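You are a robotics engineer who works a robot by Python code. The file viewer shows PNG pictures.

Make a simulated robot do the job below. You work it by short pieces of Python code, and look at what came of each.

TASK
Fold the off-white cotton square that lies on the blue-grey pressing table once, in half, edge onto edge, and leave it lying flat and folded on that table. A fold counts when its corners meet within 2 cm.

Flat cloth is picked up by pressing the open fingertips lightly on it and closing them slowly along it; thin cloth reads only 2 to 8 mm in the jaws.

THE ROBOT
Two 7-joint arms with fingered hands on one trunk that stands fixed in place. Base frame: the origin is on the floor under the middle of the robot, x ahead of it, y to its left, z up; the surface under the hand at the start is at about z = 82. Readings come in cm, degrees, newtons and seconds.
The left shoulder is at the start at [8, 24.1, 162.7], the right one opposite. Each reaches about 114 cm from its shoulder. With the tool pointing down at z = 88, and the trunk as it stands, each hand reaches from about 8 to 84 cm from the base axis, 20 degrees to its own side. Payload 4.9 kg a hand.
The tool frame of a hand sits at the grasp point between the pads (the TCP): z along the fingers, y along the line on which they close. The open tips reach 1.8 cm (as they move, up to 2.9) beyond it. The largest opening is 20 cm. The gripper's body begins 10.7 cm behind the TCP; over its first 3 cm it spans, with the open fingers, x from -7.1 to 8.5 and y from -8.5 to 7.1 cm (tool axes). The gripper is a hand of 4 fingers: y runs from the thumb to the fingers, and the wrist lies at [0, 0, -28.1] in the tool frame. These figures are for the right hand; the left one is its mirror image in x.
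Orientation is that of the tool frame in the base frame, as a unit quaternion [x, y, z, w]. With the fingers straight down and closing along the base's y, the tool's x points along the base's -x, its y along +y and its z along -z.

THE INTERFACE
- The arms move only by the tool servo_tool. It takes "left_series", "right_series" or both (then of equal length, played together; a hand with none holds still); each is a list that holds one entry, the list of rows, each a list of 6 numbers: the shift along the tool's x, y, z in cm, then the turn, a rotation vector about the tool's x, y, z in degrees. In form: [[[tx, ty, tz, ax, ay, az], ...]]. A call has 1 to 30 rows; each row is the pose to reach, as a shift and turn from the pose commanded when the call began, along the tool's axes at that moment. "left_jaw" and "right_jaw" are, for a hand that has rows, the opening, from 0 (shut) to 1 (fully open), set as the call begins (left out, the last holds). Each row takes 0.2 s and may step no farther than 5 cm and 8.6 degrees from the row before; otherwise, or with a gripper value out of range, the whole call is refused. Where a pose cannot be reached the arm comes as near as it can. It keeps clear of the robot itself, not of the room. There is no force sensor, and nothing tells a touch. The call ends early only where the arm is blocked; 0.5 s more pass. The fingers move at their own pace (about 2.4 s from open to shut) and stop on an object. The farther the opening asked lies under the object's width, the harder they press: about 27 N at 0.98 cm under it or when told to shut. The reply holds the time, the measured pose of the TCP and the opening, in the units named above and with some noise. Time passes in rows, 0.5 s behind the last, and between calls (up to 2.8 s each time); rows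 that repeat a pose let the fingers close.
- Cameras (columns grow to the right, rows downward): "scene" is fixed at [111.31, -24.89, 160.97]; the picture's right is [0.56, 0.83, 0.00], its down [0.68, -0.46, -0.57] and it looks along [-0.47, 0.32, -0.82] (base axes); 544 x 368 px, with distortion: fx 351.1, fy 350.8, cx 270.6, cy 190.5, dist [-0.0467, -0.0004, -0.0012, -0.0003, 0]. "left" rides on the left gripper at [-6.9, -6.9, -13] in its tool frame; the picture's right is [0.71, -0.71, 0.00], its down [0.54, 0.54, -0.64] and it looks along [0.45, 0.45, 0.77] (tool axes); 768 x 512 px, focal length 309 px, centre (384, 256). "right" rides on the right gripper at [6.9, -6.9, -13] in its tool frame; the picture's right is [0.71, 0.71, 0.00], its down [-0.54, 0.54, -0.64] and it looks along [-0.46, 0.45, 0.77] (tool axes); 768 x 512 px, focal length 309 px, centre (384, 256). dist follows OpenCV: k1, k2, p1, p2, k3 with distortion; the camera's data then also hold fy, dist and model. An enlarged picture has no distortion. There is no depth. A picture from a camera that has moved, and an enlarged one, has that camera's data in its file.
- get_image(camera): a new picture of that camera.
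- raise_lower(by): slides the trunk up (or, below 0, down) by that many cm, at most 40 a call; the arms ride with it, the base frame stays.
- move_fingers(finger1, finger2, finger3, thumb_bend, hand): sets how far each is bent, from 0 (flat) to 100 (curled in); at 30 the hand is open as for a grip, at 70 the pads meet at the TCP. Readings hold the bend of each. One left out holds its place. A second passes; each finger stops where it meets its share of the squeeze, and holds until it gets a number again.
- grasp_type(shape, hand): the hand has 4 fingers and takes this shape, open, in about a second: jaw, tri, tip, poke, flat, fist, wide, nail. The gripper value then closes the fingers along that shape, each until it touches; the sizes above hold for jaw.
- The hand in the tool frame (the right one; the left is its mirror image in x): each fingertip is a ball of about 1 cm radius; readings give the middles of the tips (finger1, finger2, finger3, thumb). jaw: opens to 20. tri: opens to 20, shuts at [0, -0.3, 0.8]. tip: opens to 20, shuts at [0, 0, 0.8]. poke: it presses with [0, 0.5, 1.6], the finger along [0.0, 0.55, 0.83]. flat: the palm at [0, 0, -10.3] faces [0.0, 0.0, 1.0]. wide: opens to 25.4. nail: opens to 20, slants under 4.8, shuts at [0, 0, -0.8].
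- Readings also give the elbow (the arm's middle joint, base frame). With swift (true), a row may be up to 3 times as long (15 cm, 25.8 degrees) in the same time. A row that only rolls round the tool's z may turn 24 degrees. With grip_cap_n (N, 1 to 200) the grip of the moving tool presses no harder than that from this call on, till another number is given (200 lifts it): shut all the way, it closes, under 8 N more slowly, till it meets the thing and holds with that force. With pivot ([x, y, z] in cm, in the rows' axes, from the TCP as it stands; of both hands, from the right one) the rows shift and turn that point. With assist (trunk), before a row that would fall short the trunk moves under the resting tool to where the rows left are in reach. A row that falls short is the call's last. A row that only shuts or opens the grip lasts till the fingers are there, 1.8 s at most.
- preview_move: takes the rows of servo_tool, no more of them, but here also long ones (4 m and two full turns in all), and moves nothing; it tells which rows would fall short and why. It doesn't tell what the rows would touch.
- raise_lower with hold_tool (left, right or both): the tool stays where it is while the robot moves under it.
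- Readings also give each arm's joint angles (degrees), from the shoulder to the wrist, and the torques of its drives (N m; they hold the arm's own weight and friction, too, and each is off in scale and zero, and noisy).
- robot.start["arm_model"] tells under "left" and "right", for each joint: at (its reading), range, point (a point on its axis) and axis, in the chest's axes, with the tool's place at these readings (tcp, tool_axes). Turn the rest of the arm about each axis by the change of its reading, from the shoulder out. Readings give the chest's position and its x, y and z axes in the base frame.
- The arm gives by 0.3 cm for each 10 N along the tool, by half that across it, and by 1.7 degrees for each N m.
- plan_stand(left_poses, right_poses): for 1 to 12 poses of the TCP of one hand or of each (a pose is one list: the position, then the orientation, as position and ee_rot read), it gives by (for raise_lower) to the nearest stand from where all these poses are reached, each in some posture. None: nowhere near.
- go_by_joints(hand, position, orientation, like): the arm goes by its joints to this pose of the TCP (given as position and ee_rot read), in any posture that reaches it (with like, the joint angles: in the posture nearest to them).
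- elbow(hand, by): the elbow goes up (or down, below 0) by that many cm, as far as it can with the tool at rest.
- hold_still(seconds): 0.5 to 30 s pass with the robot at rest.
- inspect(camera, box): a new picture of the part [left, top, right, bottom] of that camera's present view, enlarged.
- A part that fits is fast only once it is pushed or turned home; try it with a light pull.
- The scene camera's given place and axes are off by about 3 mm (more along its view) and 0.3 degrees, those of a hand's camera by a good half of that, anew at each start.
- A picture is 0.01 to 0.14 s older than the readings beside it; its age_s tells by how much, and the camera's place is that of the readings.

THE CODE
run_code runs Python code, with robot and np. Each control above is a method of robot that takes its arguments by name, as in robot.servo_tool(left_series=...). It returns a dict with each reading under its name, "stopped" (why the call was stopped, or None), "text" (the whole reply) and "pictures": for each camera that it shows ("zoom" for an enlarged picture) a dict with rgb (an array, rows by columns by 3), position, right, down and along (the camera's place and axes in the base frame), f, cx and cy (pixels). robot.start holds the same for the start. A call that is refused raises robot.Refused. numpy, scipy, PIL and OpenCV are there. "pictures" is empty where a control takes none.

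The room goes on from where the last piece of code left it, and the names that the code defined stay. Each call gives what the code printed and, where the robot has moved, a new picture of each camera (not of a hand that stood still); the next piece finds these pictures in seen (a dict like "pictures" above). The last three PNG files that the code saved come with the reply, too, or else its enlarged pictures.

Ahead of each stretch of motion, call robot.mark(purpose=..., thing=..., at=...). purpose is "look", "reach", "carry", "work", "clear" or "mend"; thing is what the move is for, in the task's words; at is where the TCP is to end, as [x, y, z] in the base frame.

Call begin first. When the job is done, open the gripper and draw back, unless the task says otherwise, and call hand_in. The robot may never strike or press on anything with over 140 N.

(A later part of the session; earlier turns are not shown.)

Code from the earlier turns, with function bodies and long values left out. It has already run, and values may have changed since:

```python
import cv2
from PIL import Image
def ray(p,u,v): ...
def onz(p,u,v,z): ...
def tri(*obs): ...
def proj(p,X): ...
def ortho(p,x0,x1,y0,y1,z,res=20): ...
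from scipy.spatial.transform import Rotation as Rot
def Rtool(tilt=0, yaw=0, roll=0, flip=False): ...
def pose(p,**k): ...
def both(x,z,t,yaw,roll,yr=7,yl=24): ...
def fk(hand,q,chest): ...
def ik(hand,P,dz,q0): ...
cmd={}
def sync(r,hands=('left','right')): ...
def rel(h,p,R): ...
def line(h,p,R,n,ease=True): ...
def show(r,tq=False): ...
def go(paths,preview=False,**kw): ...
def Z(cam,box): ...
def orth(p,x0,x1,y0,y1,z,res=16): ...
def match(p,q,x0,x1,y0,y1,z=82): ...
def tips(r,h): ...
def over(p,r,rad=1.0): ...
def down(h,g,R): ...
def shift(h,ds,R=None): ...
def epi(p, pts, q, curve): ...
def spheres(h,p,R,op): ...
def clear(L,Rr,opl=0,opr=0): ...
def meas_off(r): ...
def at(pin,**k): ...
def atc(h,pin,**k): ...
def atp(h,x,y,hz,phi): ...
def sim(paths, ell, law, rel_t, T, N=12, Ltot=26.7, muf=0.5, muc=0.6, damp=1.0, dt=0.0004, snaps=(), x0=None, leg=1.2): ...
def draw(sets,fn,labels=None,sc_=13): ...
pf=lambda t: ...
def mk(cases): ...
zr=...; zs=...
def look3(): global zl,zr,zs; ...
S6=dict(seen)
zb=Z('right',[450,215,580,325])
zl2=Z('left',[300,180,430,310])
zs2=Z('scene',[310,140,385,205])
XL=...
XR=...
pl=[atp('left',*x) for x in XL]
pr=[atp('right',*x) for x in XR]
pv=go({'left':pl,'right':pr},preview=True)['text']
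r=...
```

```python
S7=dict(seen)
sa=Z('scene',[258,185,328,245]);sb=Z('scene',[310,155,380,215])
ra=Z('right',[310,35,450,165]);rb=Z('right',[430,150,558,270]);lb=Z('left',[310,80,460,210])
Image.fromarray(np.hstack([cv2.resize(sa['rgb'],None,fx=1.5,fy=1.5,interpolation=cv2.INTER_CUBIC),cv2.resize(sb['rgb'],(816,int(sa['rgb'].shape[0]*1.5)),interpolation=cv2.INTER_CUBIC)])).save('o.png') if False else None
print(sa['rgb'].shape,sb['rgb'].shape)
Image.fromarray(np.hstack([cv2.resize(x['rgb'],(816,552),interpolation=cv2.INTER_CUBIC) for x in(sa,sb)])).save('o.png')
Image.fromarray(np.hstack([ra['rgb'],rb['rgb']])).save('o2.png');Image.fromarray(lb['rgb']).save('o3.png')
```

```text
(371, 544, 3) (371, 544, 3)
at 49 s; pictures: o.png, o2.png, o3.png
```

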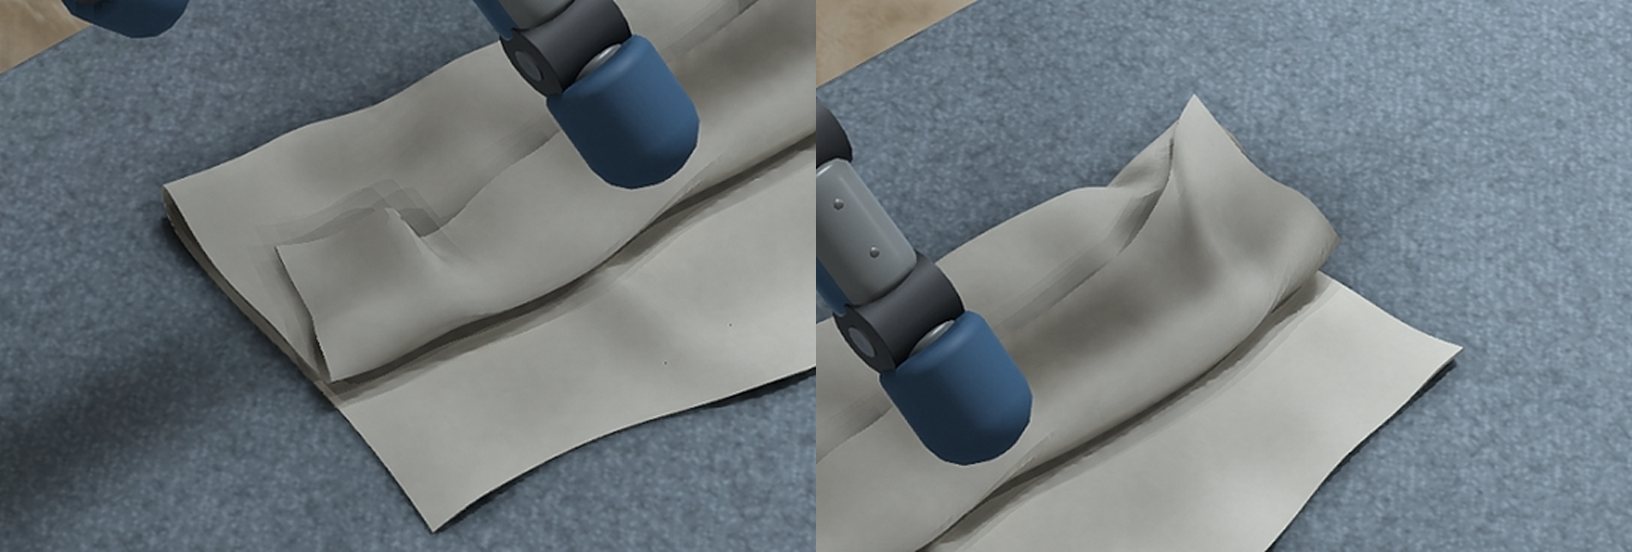

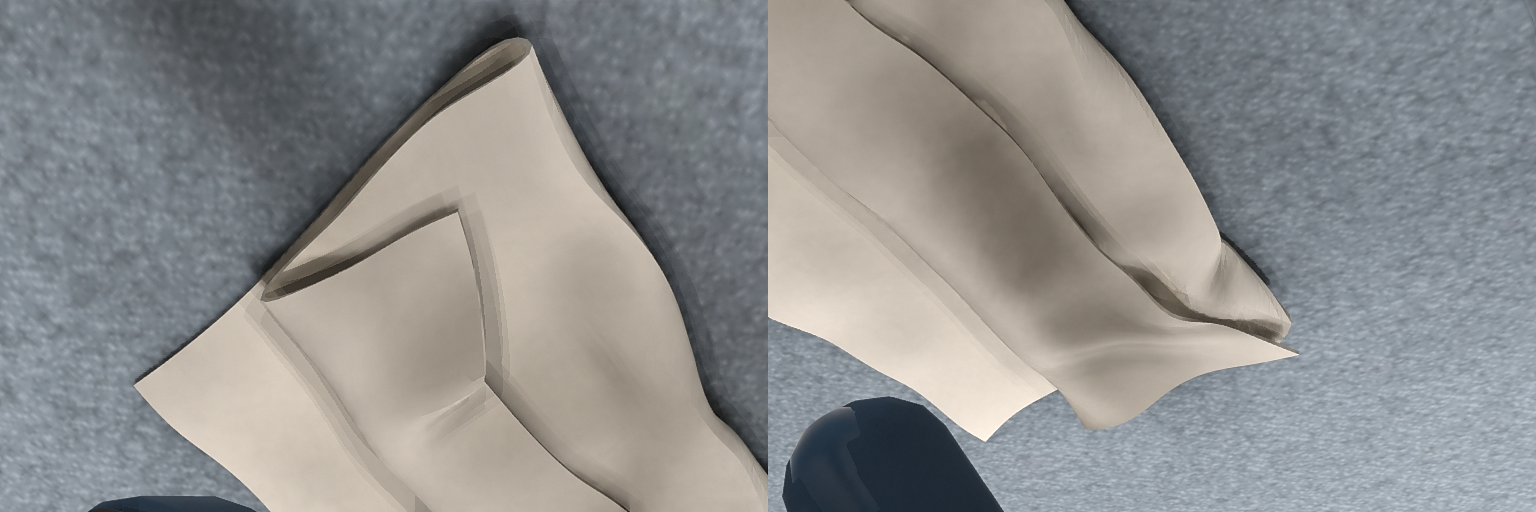

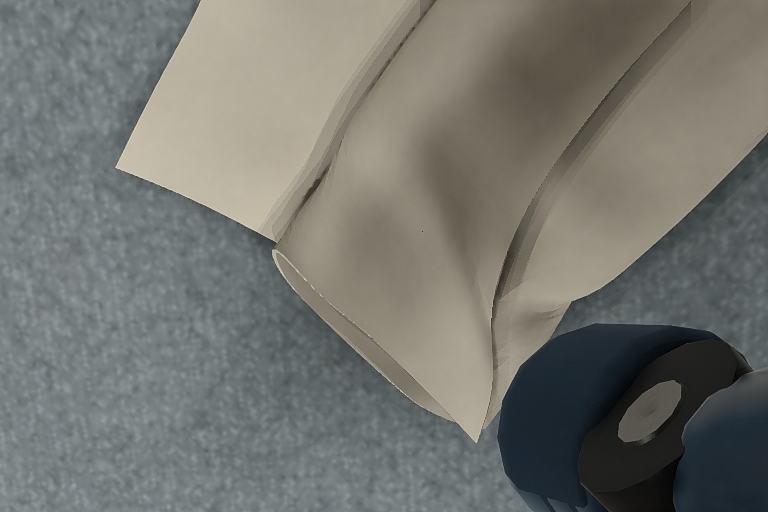

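```python
def S_(u,v):return (u/1.5,v/552*371)
def SB(u,v):return ((u-816)/1.5,v/552*371)
def RB(u,v):return (u-768,v)
print('A',tri((sa,*S_(276,247)),(ra,458,212)))
print('A pleat',tri((sa,*S_(387,209)),(ra,485,380)))
print('crease R top',tri((sa,*S_(329,381)),(ra,266,301)))
print('nose R top',tri((sa,*S_(163,186)),(ra,530,46)))
print('D',tri((sa,*S_(433,532)),(ra,134,384)))
print('B',tri((sb,*SB(1194,94)),(rb,*RB(1299,353))),tri((sb,*SB(1194,94)),(rb,*RB(1299,353)),(lb,477,442)))
print('crease L',tri((sb,*SB(1339,238)),(rb,*RB(1092,429))),tri((sb,*SB(1339,238)),(rb,*RB(1092,429)),(lb,273,254)))
print('C',tri((sb,*SB(1463,348)),(rb,*RB(986,442))),tri((sb,*SB(1463,348)),(rb,*RB(986,442)),(lb,115,168)))
print('flap edge left');epi(rb,[RB(*p) for p in[(1240,330),(1200,321),(1165,308),(1125,268),(1080,222),(1030,155),(980,107),(920,55)]],sb,[SB(*p) for p in[(1194,94),(1180,122),(1172,150),(1168,182),(1148,215),(1125,248),(1080,280),(1030,315),(980,350),(885,415),(840,440)]])
print('flap edge left (left cam)');epi(lb,[(491,380),(493,320),(503,265),(540,185),(600,100),(680,10)],rb,[RB(*p) for p in[(1299,353),(1240,330),(1200,321),(1165,308),(1125,268),(1080,222),(1030,155),(980,107),(920,55),(850,3)]])
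print('flap edge right');epi(ra,[(472,270),(482,330),(520,420),(560,465),(620,505)],sa,[S_(*p) for p in[(276,247),(330,238),(362,222),(387,209),(405,225),(422,238),(445,222),(490,180),(550,138)]])
print('side edge L top');epi(rb,[RB(*p) for p in[(1250,363),(1200,372),(1160,395),(1120,424)]],sb,[SB(*p) for p in[(1194,94),(1220,128),(1245,155),(1270,178),(1305,197),(1330,222),(1339,238)]])
print('side edge R mid');epi(ra,[(490,80),(420,128),(380,170),(330,225),(290,268)],sa,[S_(*p) for p in[(163,186),(180,215),(205,255),(245,295),(285,335),(320,375)]])
Image.fromarray(np.hstack([ortho(zs,66,87,-1,31,83.5,24),ortho(zr,66,87,-1,31,83.5,24)])).save('o.png')
```

```text
A (array([73.02,  3.68, 82.6 ]), [0.14, 0.14])
A pleat (array([74.42,  6.5 , 83.98]), [0.1, 0.1])
crease R top (array([77.57,  2.29, 83.06]), [0.09, 0.09])
nose R top (array([69.78,  1.96, 83.1 ]), [0.2, 0.2])
D (array([82.52,  2.13, 82.13]), [0.16, 0.16])
B (array([71.13, 26.83, 84.05]), [0.02, 0.02]) (array([71.2 , 26.29, 84.43]), [0.31, 0.19, 0.28])
crease L (array([77.68, 26.79, 84.17]), [0.11, 0.11]) (array([77.69, 26.31, 84.5 ]), [0.25, 0.29, 0.29])
C (array([82.1 , 28.06, 82.47]), [0.01, 0.01]) (array([82.07, 27.68, 82.72]), [0.24, 0.16, 0.25])
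flap edge left
(472, 330) [238.  98.] [72.16 25.18 83.79] 0.004
(432, 321) [235. 119.] [72.95 24.34 83.66] 0.004
(397, 308) [225. 139.] [73.51 23.27 83.63] 0.001
(357, 268) [203. 169.] [73.94 21.78 82.97] 0.003
(312, 222) [165. 196.] [74.1  19.42 82.9 ] 0.004
(262, 155) [118. 229.] [74.13 16.79 82.5 ] 0.002
(212, 107) [ 81. 255.] [74.3  14.58 82.52] 0.014
(152, 55) [ 40. 282.] [74.51 12.13 82.71] 0.007
flap edge left (left cam)
(491, 380) [474. 331.] [71.98 24.73 84.19] 0.006
(493, 320) [427. 319.] [72.88 23.71 84.03] 0.004
(503, 265) [387. 298.] [73.54 22.69 83.64] 0.003
(540, 185) [336. 247.] [74.1  20.87 82.74] 0.0
(600, 100) [289. 191.] [74.33 18.65 82.24] 0.005
(680, 10) [244. 138.] [74.3  16.18 82.26] 0.003
flap edge right
(472, 270) [206. 162.] [73.48  4.63 82.83] 0.0
(482, 330) [234. 153.] [74.    5.69 83.3 ] 0.003
(520, 420) [301. 145.] [75.02  8.46 82.74] 0.008
(560, 465) [326. 122.] [74.84  9.92 83.11] 0.002
(620, 505) [362.  96.] [74.5  12.16 82.74] 0.001
side edge L top
(482, 363) [270.  87.] [72.51 26.75 83.85] 0.001
(432, 372) [296. 113.] [74.09 27.03 83.36] 0.0
(392, 395) [318. 128.] [75.42 27.09 83.66] 0.0
(352, 424) [331. 137.] [76.58 26.57 84.62] 0.002
side edge R mid
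(490, 80) [137. 171.] [71.34  2.45 81.13] 0.075
(420, 128) [137. 171.] [72.35  1.7  83.12] 0.14
(380, 170) [137. 171.] [72.98  1.33 84.39] 0.075
(330, 225) [131. 163.] [73.52  0.78 86.39] 0.0
(290, 268) [116. 138.] [73.43  0.11 88.76] 0.0
at 49 s; pictures: o.png
```

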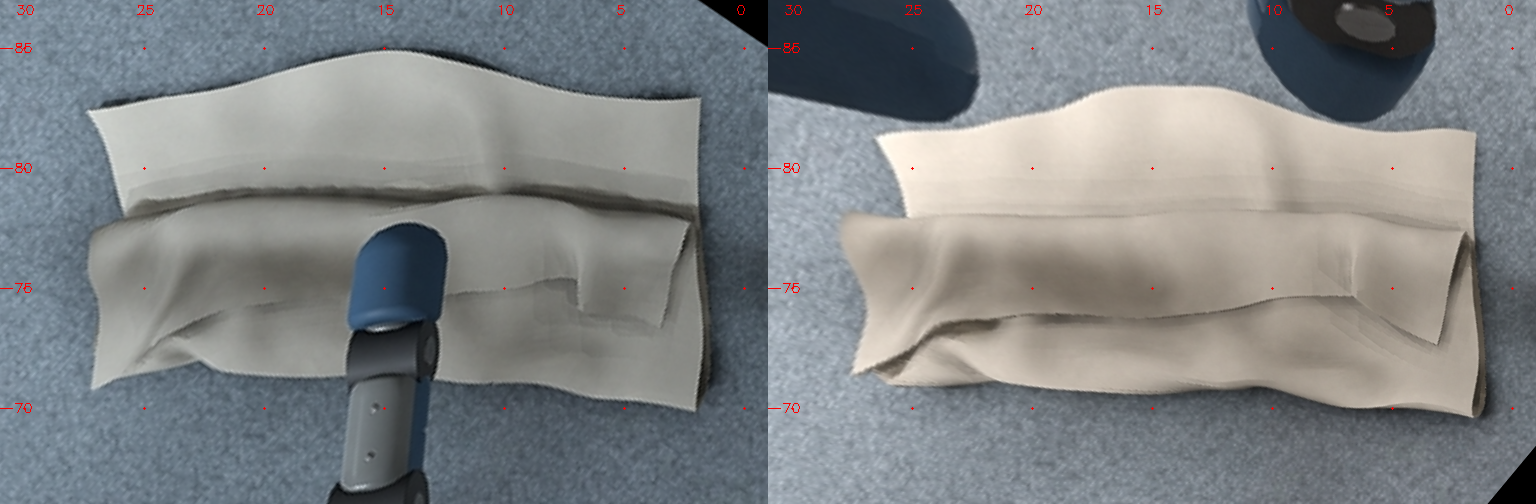

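```python
sync(r)
def tipat(c,zt=0.8,**k):
    R=Rtool(**k);return (np.array(c,float)-R.apply([0,0,zt]),R)
pR,RR=tipat([75.3,6.45,83.75],tilt=5,yaw=-9)
pL,RL=tipat([74.9,25.0,88.0],tilt=8,yaw=0)
pr=line('right',pR+[0,0,1.4],RR,7)+[(pR+[0,0,dz],RR) for dz in(0.75,0.3,0)]
pl=line('left',pL,RL,10)
print([clear(l,q,4.7,3.5) for l,q in zip(pl,pr)])
pv=go({'left':pl,'right':pr},preview=True)['text'];print(pv)
if pv.startswith('every row'):
    robot.mark(purpose='mend',thing='off-white cotton square, take the folded-back edge again',at=list(map(float,pR)))
    r=go({'left':pl,'right':pr},right_jaw=0.135,left_jaw=0.245)
    show(r,True);print(tips(r,'right'),tips(r,'left'))
    zr=Z('right',[300,130,480,300]);zl=Z('left',[280,120,500,320]);zs=Z('scene',[255,150,385,250])
```

```text
[8.16, 7.44, 6.8, 6.18, 5.49, 4.82, 4.21, 3.85, 3.52, 3.26]
every row is in reach
left fingertips at the last pose, as now bent (base frame): [[88.9, 25.0, 91.9], [74.9, 28.2, 88.0], [60.2, 25.1, 88.1], [74.9, 21.8, 88.0]]
right fingertips at the last pose, as now bent (base frame): [[61.0, 8.7, 84.5], [75.9, 9.7, 83.7], [89.6, 4.3, 87.1], [75.0, 3.3, 83.7]]
t 52.5 stopped None
left [74.75, 25.05, 88.83] err [-0.04  0.05  0.04] [ 0.13  0.32 -0.22] gap 4.9 tips [[-14.43, 0.01, -1.11], [0.02, 3.4, 0.77], [14.55, -0.08, -1.35], [0.0, -3.48, 0.83]] bend [0.0, 60.0, 0.0, 60.0]
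   q [42.7, 45.4, -66.9, 91.9, 38.9, -100.8, 120.7] tq [-0.41, 27.41, 11.06, 9.95, -0.07, 0.42, -0.13]
right [75.57, 6.29, 84.42] err [ 0.34 -0.17 -0.13] [-0.21 -0.04  0.49] gap 2.48 tips [[14.45, -0.04, -1.12], [-0.01, 2.39, 0.74], [-14.56, 0.02, -1.22], [-0.07, -2.4, 0.77]] bend [0.0, 65.0, 0.0, 65.0]
   q [-35.1, 38.7, 16.9, 69.0, -13.3, -101.5, -63.3] tq [0.54, 31.02, -3.76, 9.28, -0.58, -0.09, -0.18]
[[61.23  8.39 84.26]
 [76.    8.64 83.68]
 [89.81  4.19 86.92]
 [75.35  3.89 83.67]] [[88.9  25.   91.86]
 [74.85 28.45 88.07]
 [60.15 25.03 88.22]
 [74.85 21.57 88.  ]]
at 52 s; pictures: scene, right, left, 140_zoom.png, 141_zoom.png, 142_zoom.png
```

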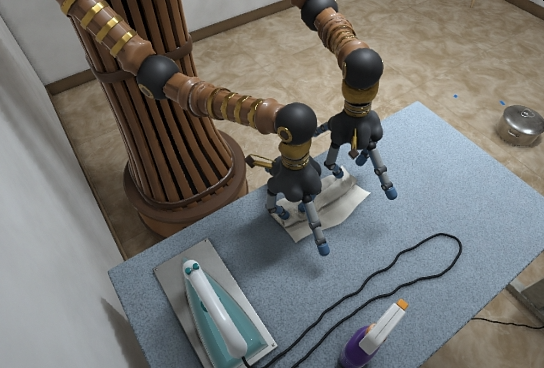

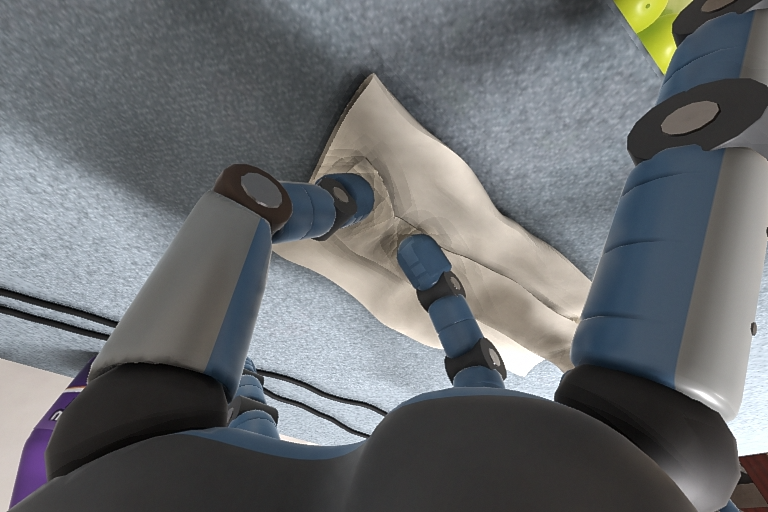

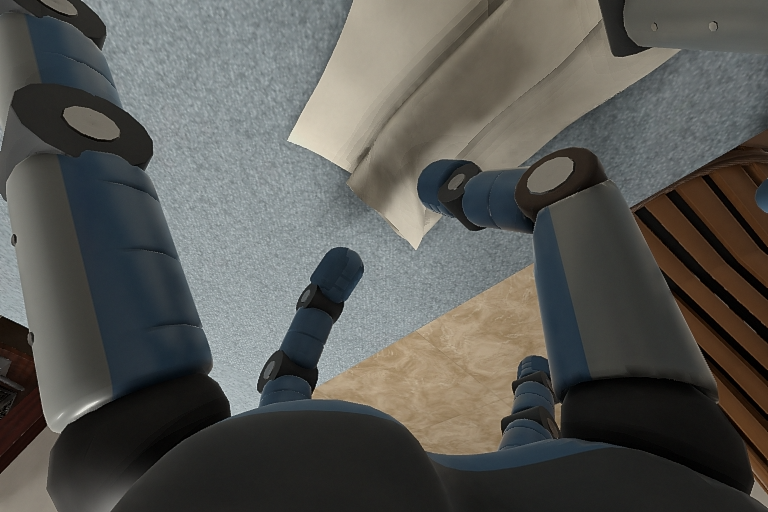

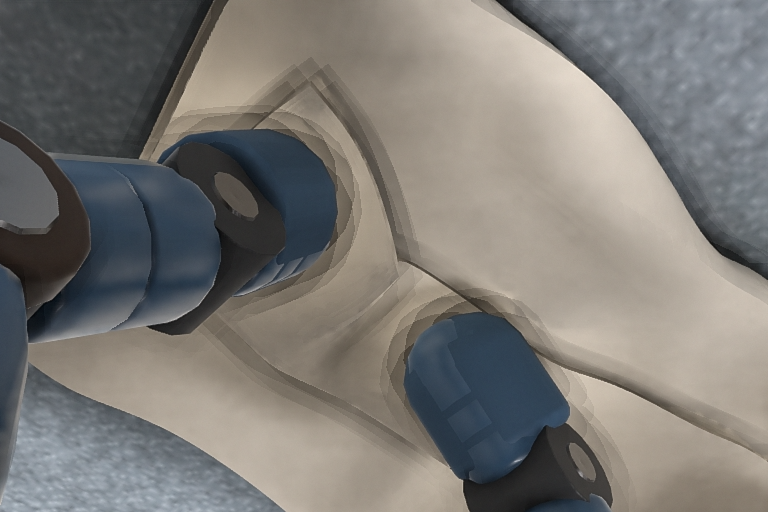

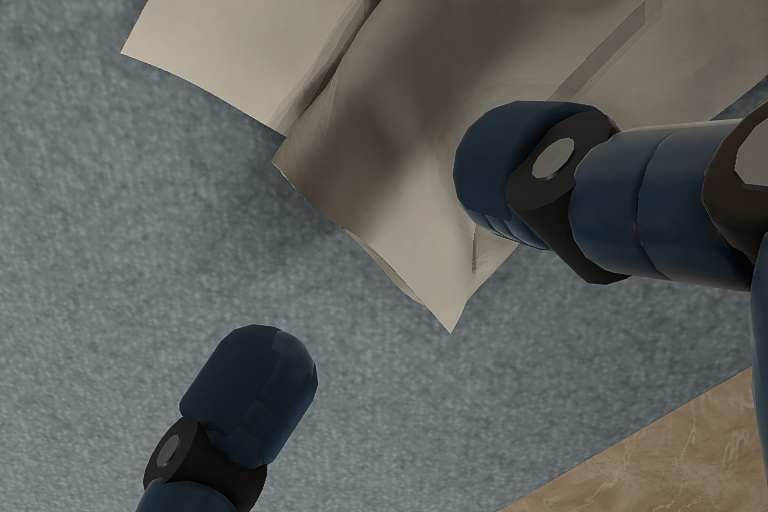

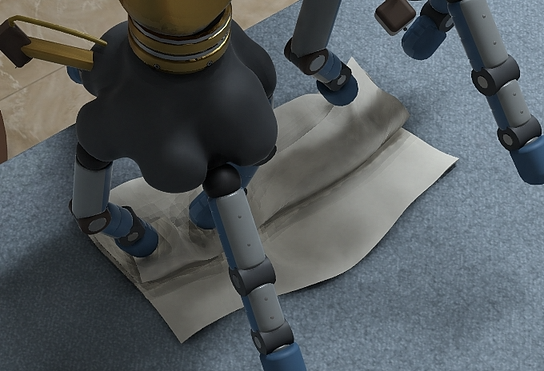

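```python
r=go({'right':shift('right',[[-0.5,0.1,-0.15]])})
show(r,True)
r=go({'right':shift('right',[[0,0,0]]*5)},right_jaw=0,grip_cap_n=6)
show(r,True);print(tips(r,'right'))
zr=Z('right',[300,130,480,300]);zs=Z('scene',[260,185,330,245])
```

```text
t 52.9 stopped None
left [74.73, 25.08, 88.85] err [-0.06  0.08  0.06] [ 0.02  0.2  -0.23] gap 4.9 tips [[-14.43, 0.01, -1.11], [0.02, 3.4, 0.77], [14.55, -0.08, -1.35], [0.0, -3.48, 0.83]] bend [0.0, 60.0, 0.0, 60.0]
   q [42.8, 45.4, -66.9, 91.9, 38.9, -100.8, 120.7] tq [-1.76, 26.65, 10.64, 9.37, -0.03, 0.27, -0.12]
right [74.97, 6.71, 84.55] err [0.24 0.15 0.15] [-0.22 -0.16  0.49] gap 2.48 tips [[14.45, -0.04, -1.12], [-0.01, 2.39, 0.74], [-14.56, 0.02, -1.22], [-0.07, -2.4, 0.77]] bend [0.0, 65.0, 0.0, 65.0]
   q [-35.5, 38.1, 16.8, 70.0, -13.2, -101.8, -63.0] tq [1.01, 30.99, -3.83, 9.37, -0.5, 0.14, -0.19]
t 54.4 stopped None
left [74.72, 25.08, 88.84] err [-0.07  0.08  0.05] [ 0.02  0.2  -0.23] gap 4.9 tips [[-14.43, 0.01, -1.11], [0.02, 3.4, 0.77], [14.55, -0.08, -1.35], [0.0, -3.48, 0.83]] bend [0.0, 60.0, 0.0, 60.0]
   q [42.7, 45.4, -66.9, 91.9, 38.9, -100.7, 120.7] tq [-1.43, 27.32, 10.88, 9.24, 0.08, 0.45, -0.17]
right [74.93, 6.58, 84.5] err [0.2  0.02 0.1 ] [-0.09 -0.05  0.5 ] gap 0.01 tips [[14.17, 0.02, -0.86], [0.01, 0.78, 1.22], [-14.41, 0.03, -1.19], [0.0, -0.99, 1.16]] bend [0.0, 68.0, 0.0, 70.0]
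   q [-35.5, 38.2, 16.8, 69.9, -13.2, -101.8, -63.1] tq [1.3, 29.24, -3.36, 8.12, -0.75, -0.17, -0.19]
[[60.9   8.7  84.11]
 [75.14  7.34 83.28]
 [89.03  4.51 86.96]
 [74.88  5.58 83.35]]
at 55 s; pictures: scene, right, 146_zoom.png, 147_zoom.png
```

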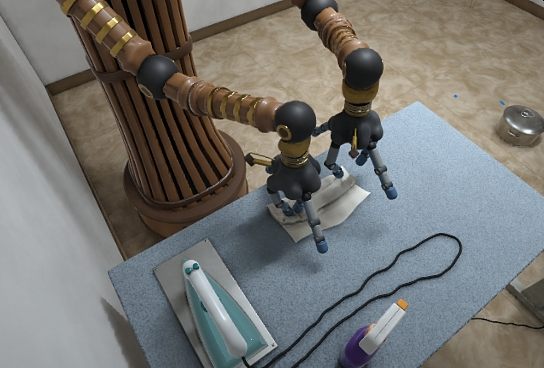

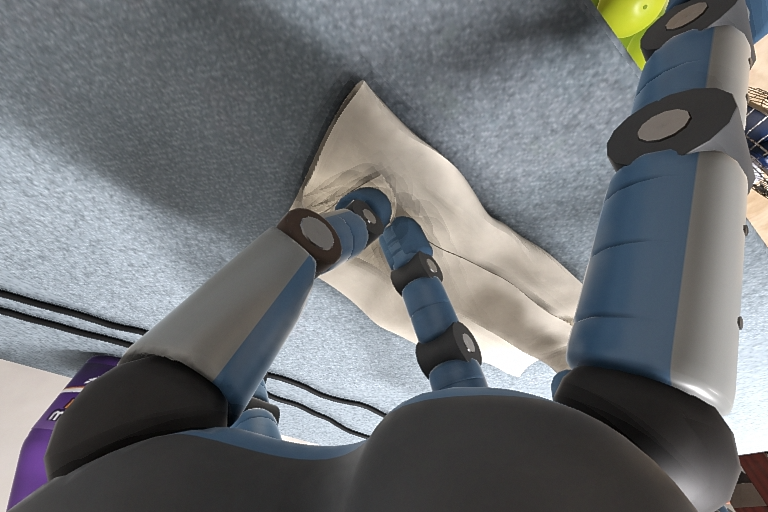

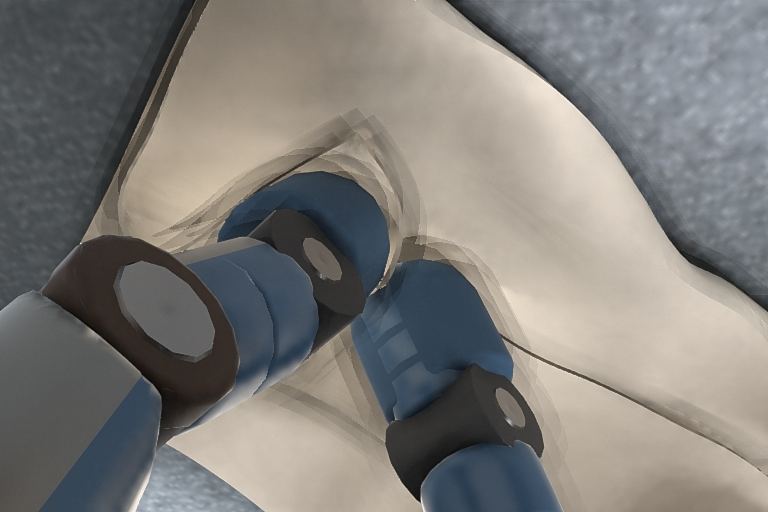

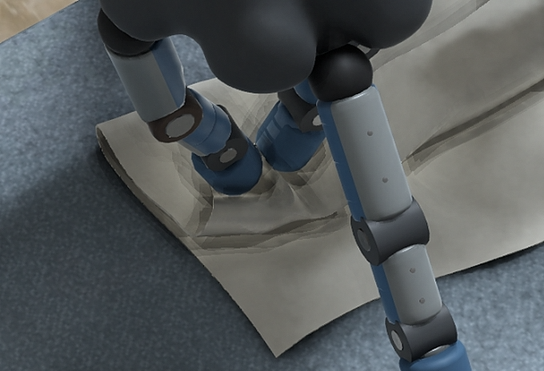

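```python
offR=np.array([0.2,0.05,0.05])
def rp(c,**k):
    p,R=tipat(c,zt=1.2,**k);return (p-offR,R)
pr=[rp([75,6.45,83.9],tilt=5,yaw=-9,roll=1),rp([74.7,6.45,84.7],tilt=5,yaw=-7,roll=5),rp([74.3,6.45,85.4],tilt=6,yaw=-5,roll=9),rp([74,6.45,85.8],tilt=7,yaw=-3,roll=12)]
pr+= [pr[-1]]*4
pL,RL=tipat([74.95,22.7,83.3],tilt=8,yaw=3)
pl=line('left',pL+[0,0,1.9],RL,4)+[(pL+[0,0,dz],RL) for dz in(1.2,0.65,0.25,0)]
print([clear(l,q,4.9,0) for l,q in zip(pl,pr)])
robot.mark(purpose='mend',thing='off-white cotton square, take the folded-back edge again',at=list(map(float,pL)))
r=go({'left':pl,'right':pr})
show(r,True);print(tips(r,'right'),tips(r,'left'))
zr=Z('right',[280,60,560,330]);zl=Z('left',[280,120,500,320]);zs=Z('scene',[255,150,385,250])
```

```text
[3.09, 2.57, 2.29, 2.59, 2.71, 2.86, 2.97, 3.0]
t 56.5 stopped None
left [74.9, 22.74, 84.22] err [0.06 0.05 0.13] [ 0.03 -0.03 -0.13] gap 4.92 tips [[-14.43, 0.01, -1.11], [0.02, 3.4, 0.77], [14.55, -0.08, -1.35], [0.0, -3.48, 0.83]] bend [0.0, 61.0, 0.0, 60.0]
   q [40.7, 42.7, -68.3, 88.5, 35.6, -96.7, 123.9] tq [-0.88, 25.77, 10.09, 10.19, 0.04, 0.35, -0.08]
right [73.86, 6.24, 86.78] err [ 0.21  0.08 -0.14] [-0.08  0.33  0.19] gap 0.01 tips [[11.64, 0.0, 0.68], [0.01, 0.78, 1.22], [-11.61, 0.03, 0.68], [0.0, -0.99, 1.16]] bend [26.0, 68.0, 26.0, 70.0]
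   q [-36.2, 33.4, 22.3, 81.6, -2.8, -102.8, -71.2] tq [0.87, 28.12, -4.27, 8.96, -0.01, 0.34, -0.2]
[[62.39  7.22 84.92]
 [74.03  7.25 85.75]
 [85.46  5.56 87.32]
 [73.94  5.5  85.45]] [[89.02 23.46 87.34]
 [74.82 26.14 83.46]
 [60.33 21.93 83.52]
 [75.19 19.27 83.4 ]]
at 56 s; pictures: scene, right, left, 150_zoom.png, 151_zoom.png, 152_zoom.png
```

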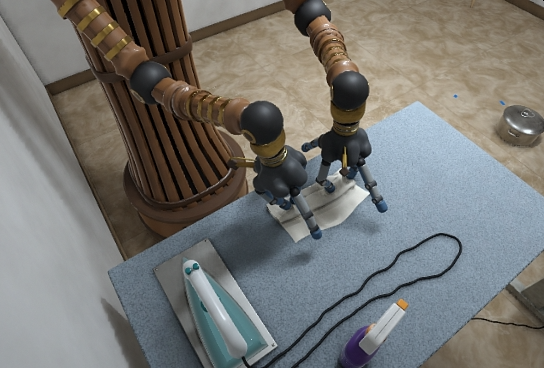

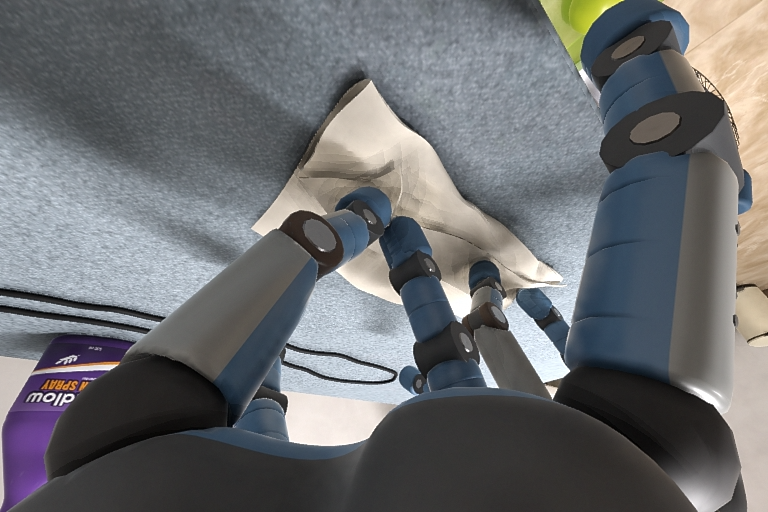

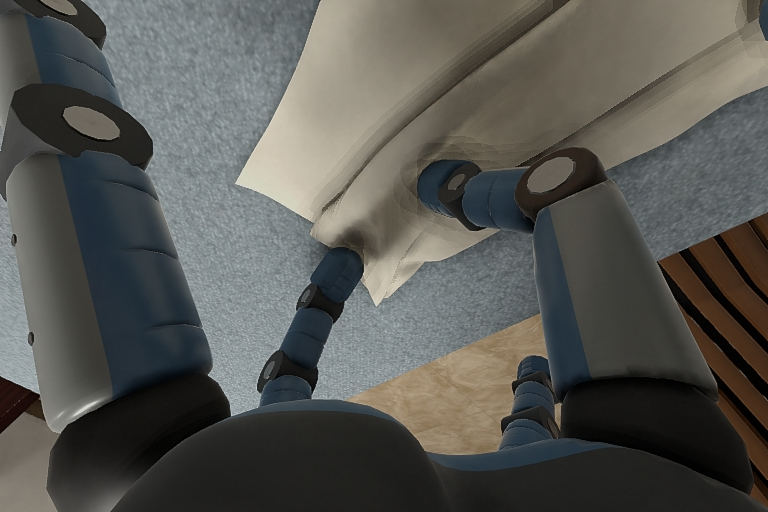

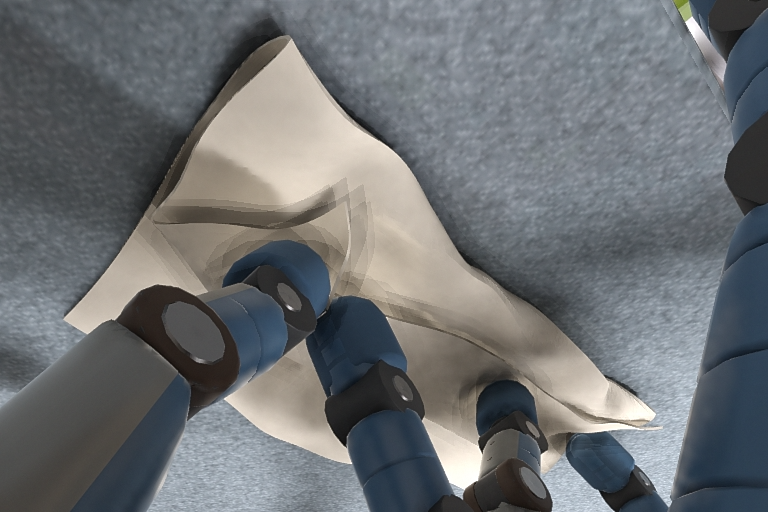

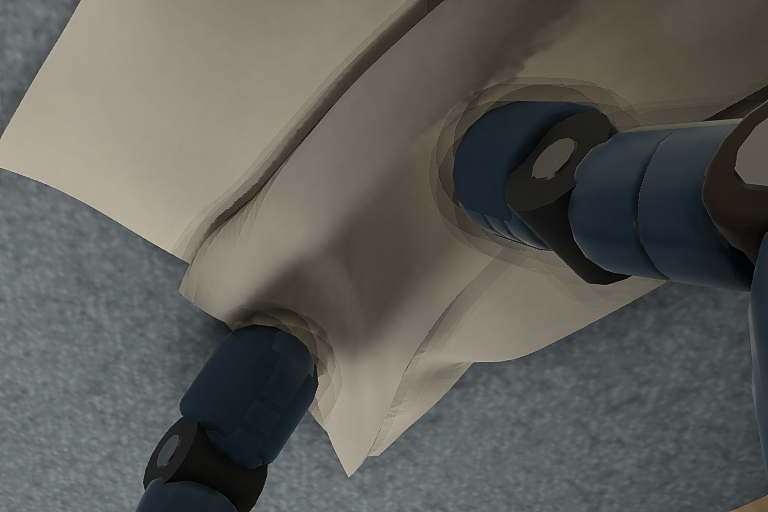

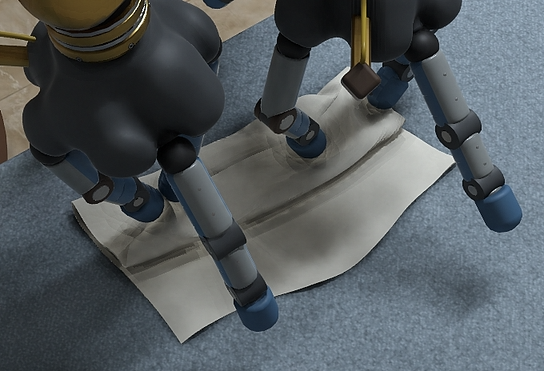

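```python
robot.mark(purpose='mend',thing='off-white cotton square, slide the flap off the layers below',at=list(map(float,cmd['left'][0]+[-6.3,0,-0.4])))
r=go({'left':shift('left',[[0,0,-0.2],[-0.5,0,-0.2],[-1.3,0,-0.2],[-2.1,0,-0.2],[-2.8,0,-0.2]]),'right':shift('right',[[0,0,0.1],[-0.5,0,0.3],[-1.2,0,0.5],[-1.9,0,0.6],[-2.5,0,0.7]])})
show(r,True);print(tips(r,'right'),tips(r,'left'))
zr=Z('right',[280,60,560,330]);zl=Z('left',[220,120,500,340]);zs=Z('scene',[255,150,385,250])
```

```text
t 57.9 stopped None
left [72.14, 22.56, 84.16] err [ 0.1  -0.13  0.27] [ 0.03 -0.03 -0.13] gap 4.91 tips [[-14.43, 0.01, -1.11], [-0.08, 3.28, 0.8], [14.55, -0.08, -1.35], [0.0, -3.48, 0.83]] bend [0.0, 61.0, 0.0, 60.0]
   q [44.1, 39.7, -69.7, 93.7, 33.5, -98.8, 124.2] tq [-1.68, 21.89, 8.27, 8.55, 0.39, -0.18, -0.04]
right [71.35, 6.2, 87.69] err [0.2  0.04 0.07] [-0.08  0.33  0.19] gap 0.01 tips [[11.5, -0.04, 0.6], [0.01, 0.78, 1.22], [-11.61, 0.03, 0.68], [0.0, -0.99, 1.16]] bend [26.0, 68.0, 26.0, 70.0]
   q [-37.6, 30.8, 22.1, 87.0, -2.1, -105.5, -69.8] tq [1.46, 27.52, -3.99, 8.99, -0.01, 0.16, -0.23]
[[60.01  7.12 85.91]
 [71.52  7.21 86.66]
 [82.95  5.52 88.23]
 [71.43  5.46 86.36]] [[86.26 23.28 87.28]
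 [72.17 25.85 83.38]
 [57.57 21.75 83.46]
 [72.43 19.09 83.34]]
at 58 s; pictures: scene, right, left, 155_zoom.png, 156_zoom.png, 157_zoom.png
```

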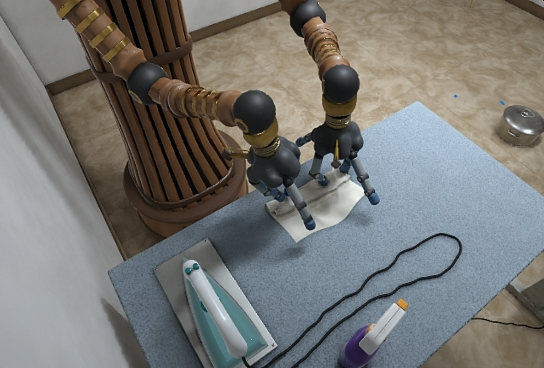

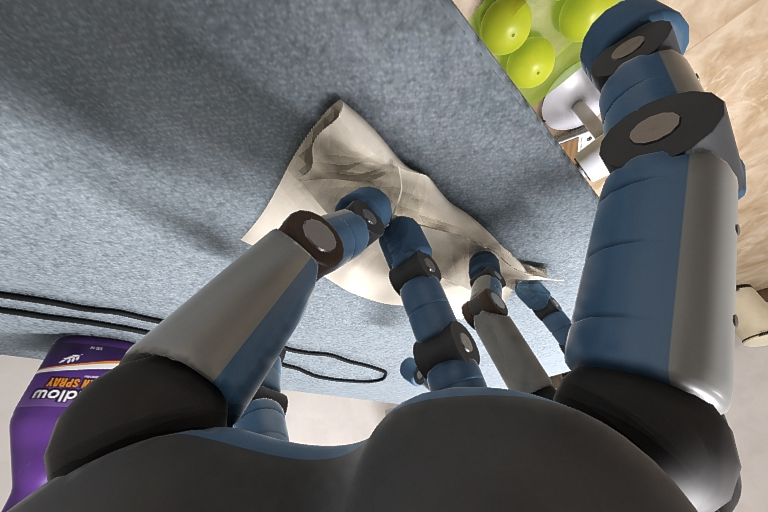

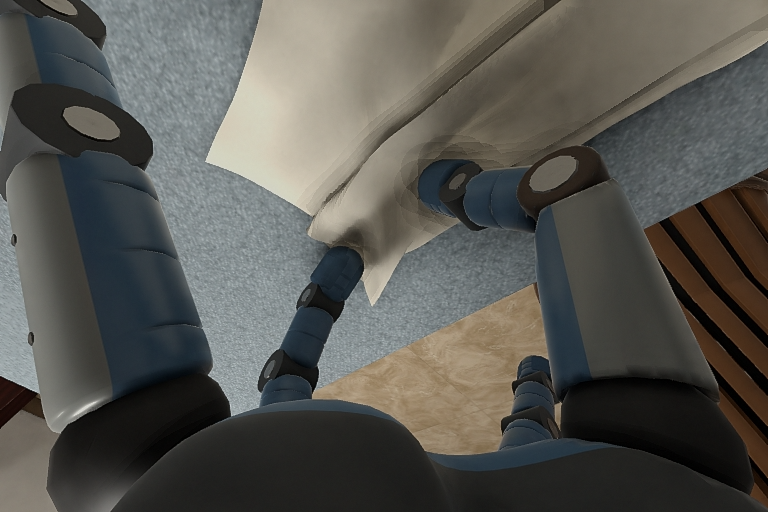

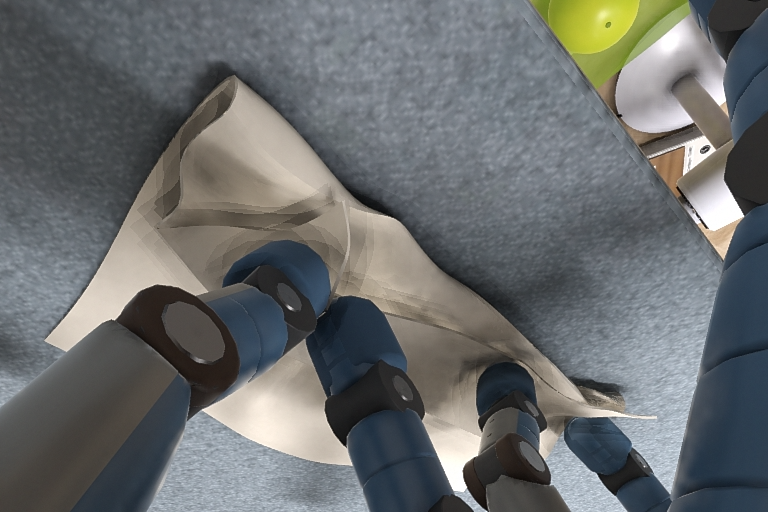

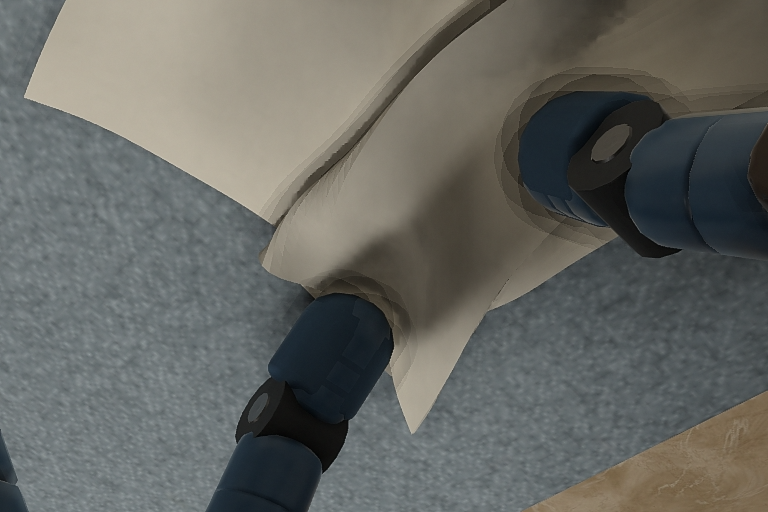

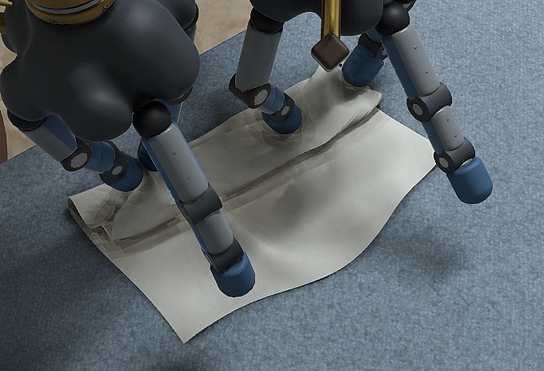

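```python
fr=[0.25,0.55,0.8,0.95,1,1,1]
pl=shift('left',[[0,-1.7*f,0.22+0.15*f] for f in fr])
print(clear(pl[2],cmd['right'],2,0),clear(pl[-1],cmd['right'],0,0))
robot.mark(purpose='mend',thing='off-white cotton square, pinch the left corner of the flap',at=list(map(float,pl[-1][0])))
r=go({'left':pl},left_jaw=0,grip_cap_n=6)
show(r,True);print(tips(r,'left'))
zr=Z('right',[440,200,600,330]);zl=Z('left',[260,130,500,330]);zs=Z('scene',[305,155,375,215])
```

```text
2.09 1.87
t 59.8 stopped None
left [72.07, 20.99, 84.45] err [ 0.03 -0.    0.19] [-0.09  0.08 -0.13] gap 0.0 tips [[-14.28, 0.02, -1.14], [-0.01, 1.17, 0.91], [14.55, -0.08, -1.35], [-0.05, -1.12, 1.01]] bend [0.0, 68.0, 0.0, 70.0]
   q [42.5, 40.1, -69.9, 93.8, 33.9, -99.3, 126.1] tq [-1.68, 23.36, 8.82, 9.21, 0.08, 0.02, -0.11]
right [71.3, 6.27, 87.59] err [ 0.15  0.11 -0.03] [-0.08  0.33  0.19] gap 0.01 tips [[11.5, -0.04, 0.6], [0.01, 0.78, 1.22], [-11.61, 0.03, 0.68], [0.0, -0.99, 1.16]] bend [26.0, 68.0, 26.0, 70.0]
   q [-37.7, 30.8, 22.1, 86.9, -2.1, -105.5, -69.8] tq [1.48, 27.29, -3.63, 8.95, -0.26, 0.28, -0.18]
[[86.04 21.71 87.55]
 [72.15 22.16 83.55]
 [57.5  20.18 83.78]
 [72.31 19.88 83.46]]
at 60 s; pictures: scene, left, 160_zoom.png, 161_zoom.png, 162_zoom.png
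```

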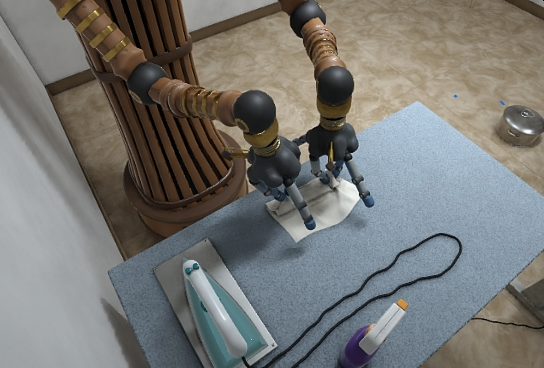

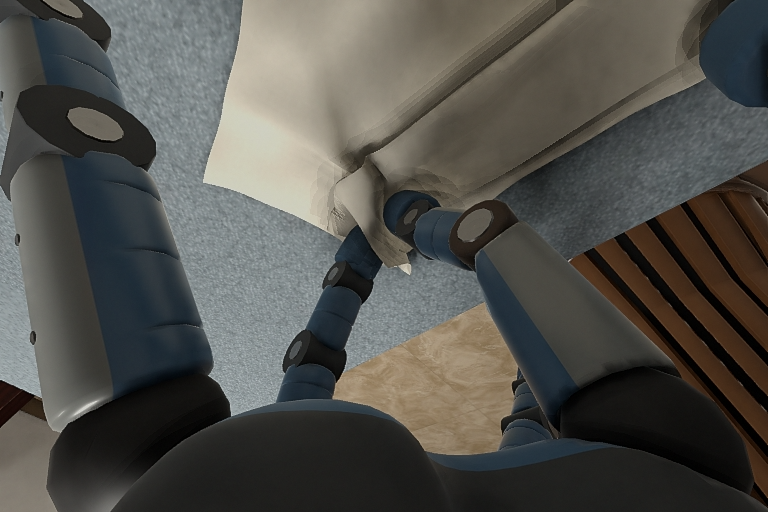

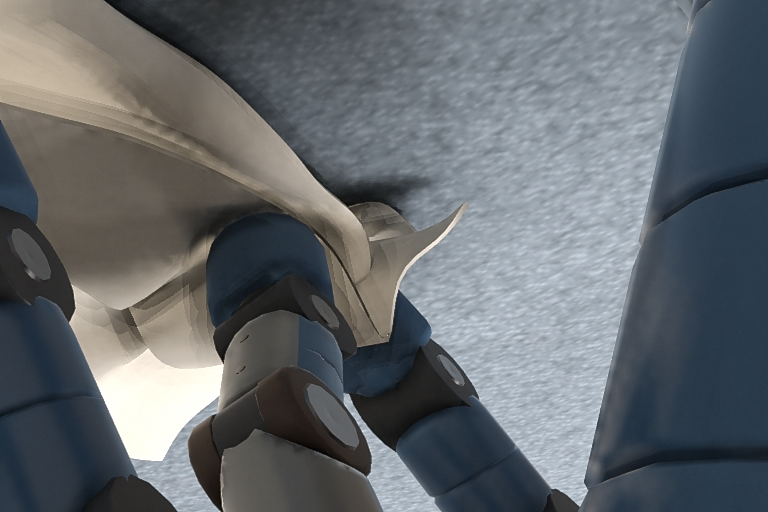

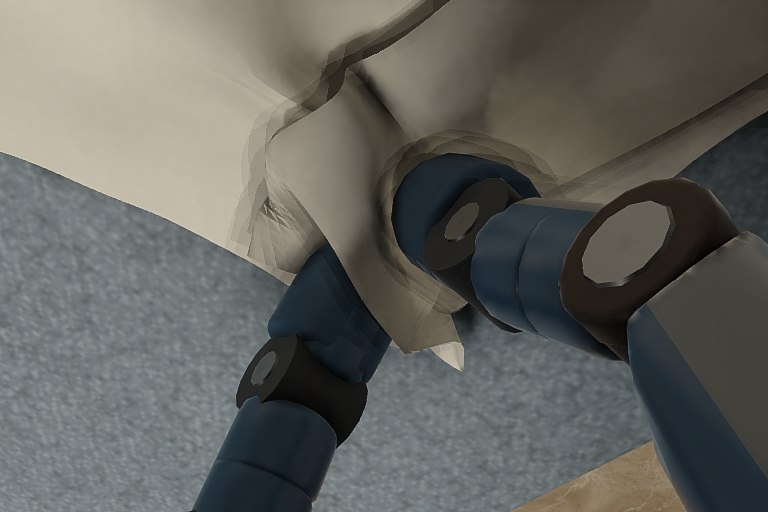

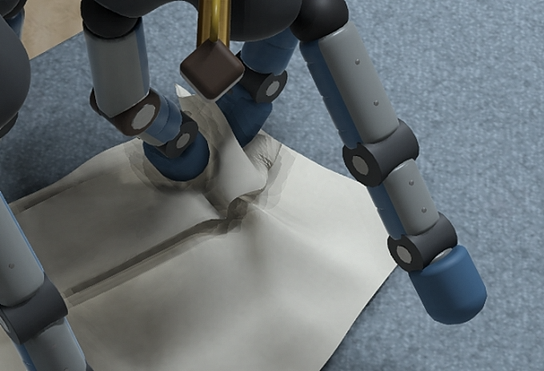

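```python
pL0,RL0=cmd['left'];pR0,RR0=cmd['right']
pl=[(pL0+np.array(d),RL0) for d in([0,0.6,-0.15],[0,1.4,-0.3],[0,2.1,-0.35],[0,2.4,-0.3],[0,2.9,0.6],[0.3,3.4,2.2],[1.2,3.8,3.9],[3,4,4.9])]
pLh,RLh=tipat([79.5,25,88],tilt=5,yaw=6)
pl+=[(pl[-1][0]+t*(pLh-pl[-1][0]),RLh) for t in(0.5,0.85,1)]
pRh,RRh=tipat([80.6,6.1,86.5],tilt=4,yaw=0)
rv=(RR0.inv()*RRh).as_rotvec()
pr=[(pR0+np.array(d),RR0) for d in([0,-0.2,0],[0,-0.6,0],[0,-0.9,0.3],[0,-1,0.9])]
for d,t in(([0.4,-1,1.6],0.1),([1.5,-0.9,2],0.25),([3.3,-0.7,2],0.45),([5.4,-0.5,1.6],0.65),([7.4,-0.3,1],0.85)):pr.append((pR0+np.array(d),RR0*Rot.from_rotvec(rv*t)))
pr+=[((pr[-1][0]+2*pRh)/3,RRh),(pRh,RRh)]
print([clear(l,q,4.6,4.6) for l,q in zip(pl,pr)])
pv=go({'left':pl,'right':pr},preview=True)['text'];print(pv)
if pv.startswith('every row'):
    robot.mark(purpose='mend',thing='off-white cotton square, let go and take its far corners instead',at=list(map(float,pRh)))
    r=go({'left':pl,'right':pr},left_jaw=0.235,right_jaw=0.235)
    show(r,True);print(tips(r,'right'),tips(r,'left'))
    zr=Z('right',[250,60,560,330]);zl=Z('left',[220,100,520,340]);zs=Z('scene',[255,150,385,250])
```

```text
[1.43, 2.62, 3.67, 4.15, 4.47, 4.38, 3.96, 3.45, 2.89, 2.68, 2.7]
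every row is in reach
left fingertips at the last pose, as now bent (base frame): [[93.5, 26.5, 91.2], [79.4, 26.2, 87.8], [64.9, 23.5, 88.8], [79.6, 23.9, 87.8]]
right fingertips at the last pose, as now bent (base frame): [[69.3, 6.1, 85.9], [80.8, 7.0, 86.1], [92.3, 6.2, 87.4], [80.8, 5.2, 86.1]]
t 62.5 stopped None
left [79.52, 25.09, 88.84] err [0.09 0.1  0.04] [ 0.19  0.19 -0.03] gap 4.64 tips [[-13.94, -0.02, -0.68], [0.05, 3.31, 0.79], [14.55, -0.08, -1.35], [0.0, -3.33, 0.75]] bend [0.0, 61.0, 0.0, 60.0]
   q [34.6, 49.8, -61.7, 79.4, 40.6, -99.6, 123.7] tq [-0.71, 31.18, 10.62, 9.49, -0.02, 0.31, -0.07]
right [80.71, 6.19, 87.21] err [ 0.17  0.09 -0.09] [-0.02 -0.01  0.46] gap 4.67 tips [[14.61, 0.03, -1.3], [-0.04, 3.43, 0.85], [-14.64, 0.01, -1.22], [0.05, -3.38, 0.75]] bend [0.0, 60.0, 0.0, 61.0]
   q [-30.2, 47.1, 14.6, 57.5, -12.1, -99.4, -73.1] tq [1.03, 33.34, -3.34, 9.61, -0.32, 0.08, -0.25]
[[66.05  6.1  87.48]
 [80.78  9.62 86.36]
 [95.23  6.32 89.45]
 [80.74  2.81 86.46]] [[93.28 26.5  90.69]
 [79.19 28.39 88.06]
 [65.   23.49 88.96]
 [79.93 21.79 88.08]]
at 62 s; pictures: scene, right, left, 166_zoom.png, 167_zoom.png, 168_zoom.png
```

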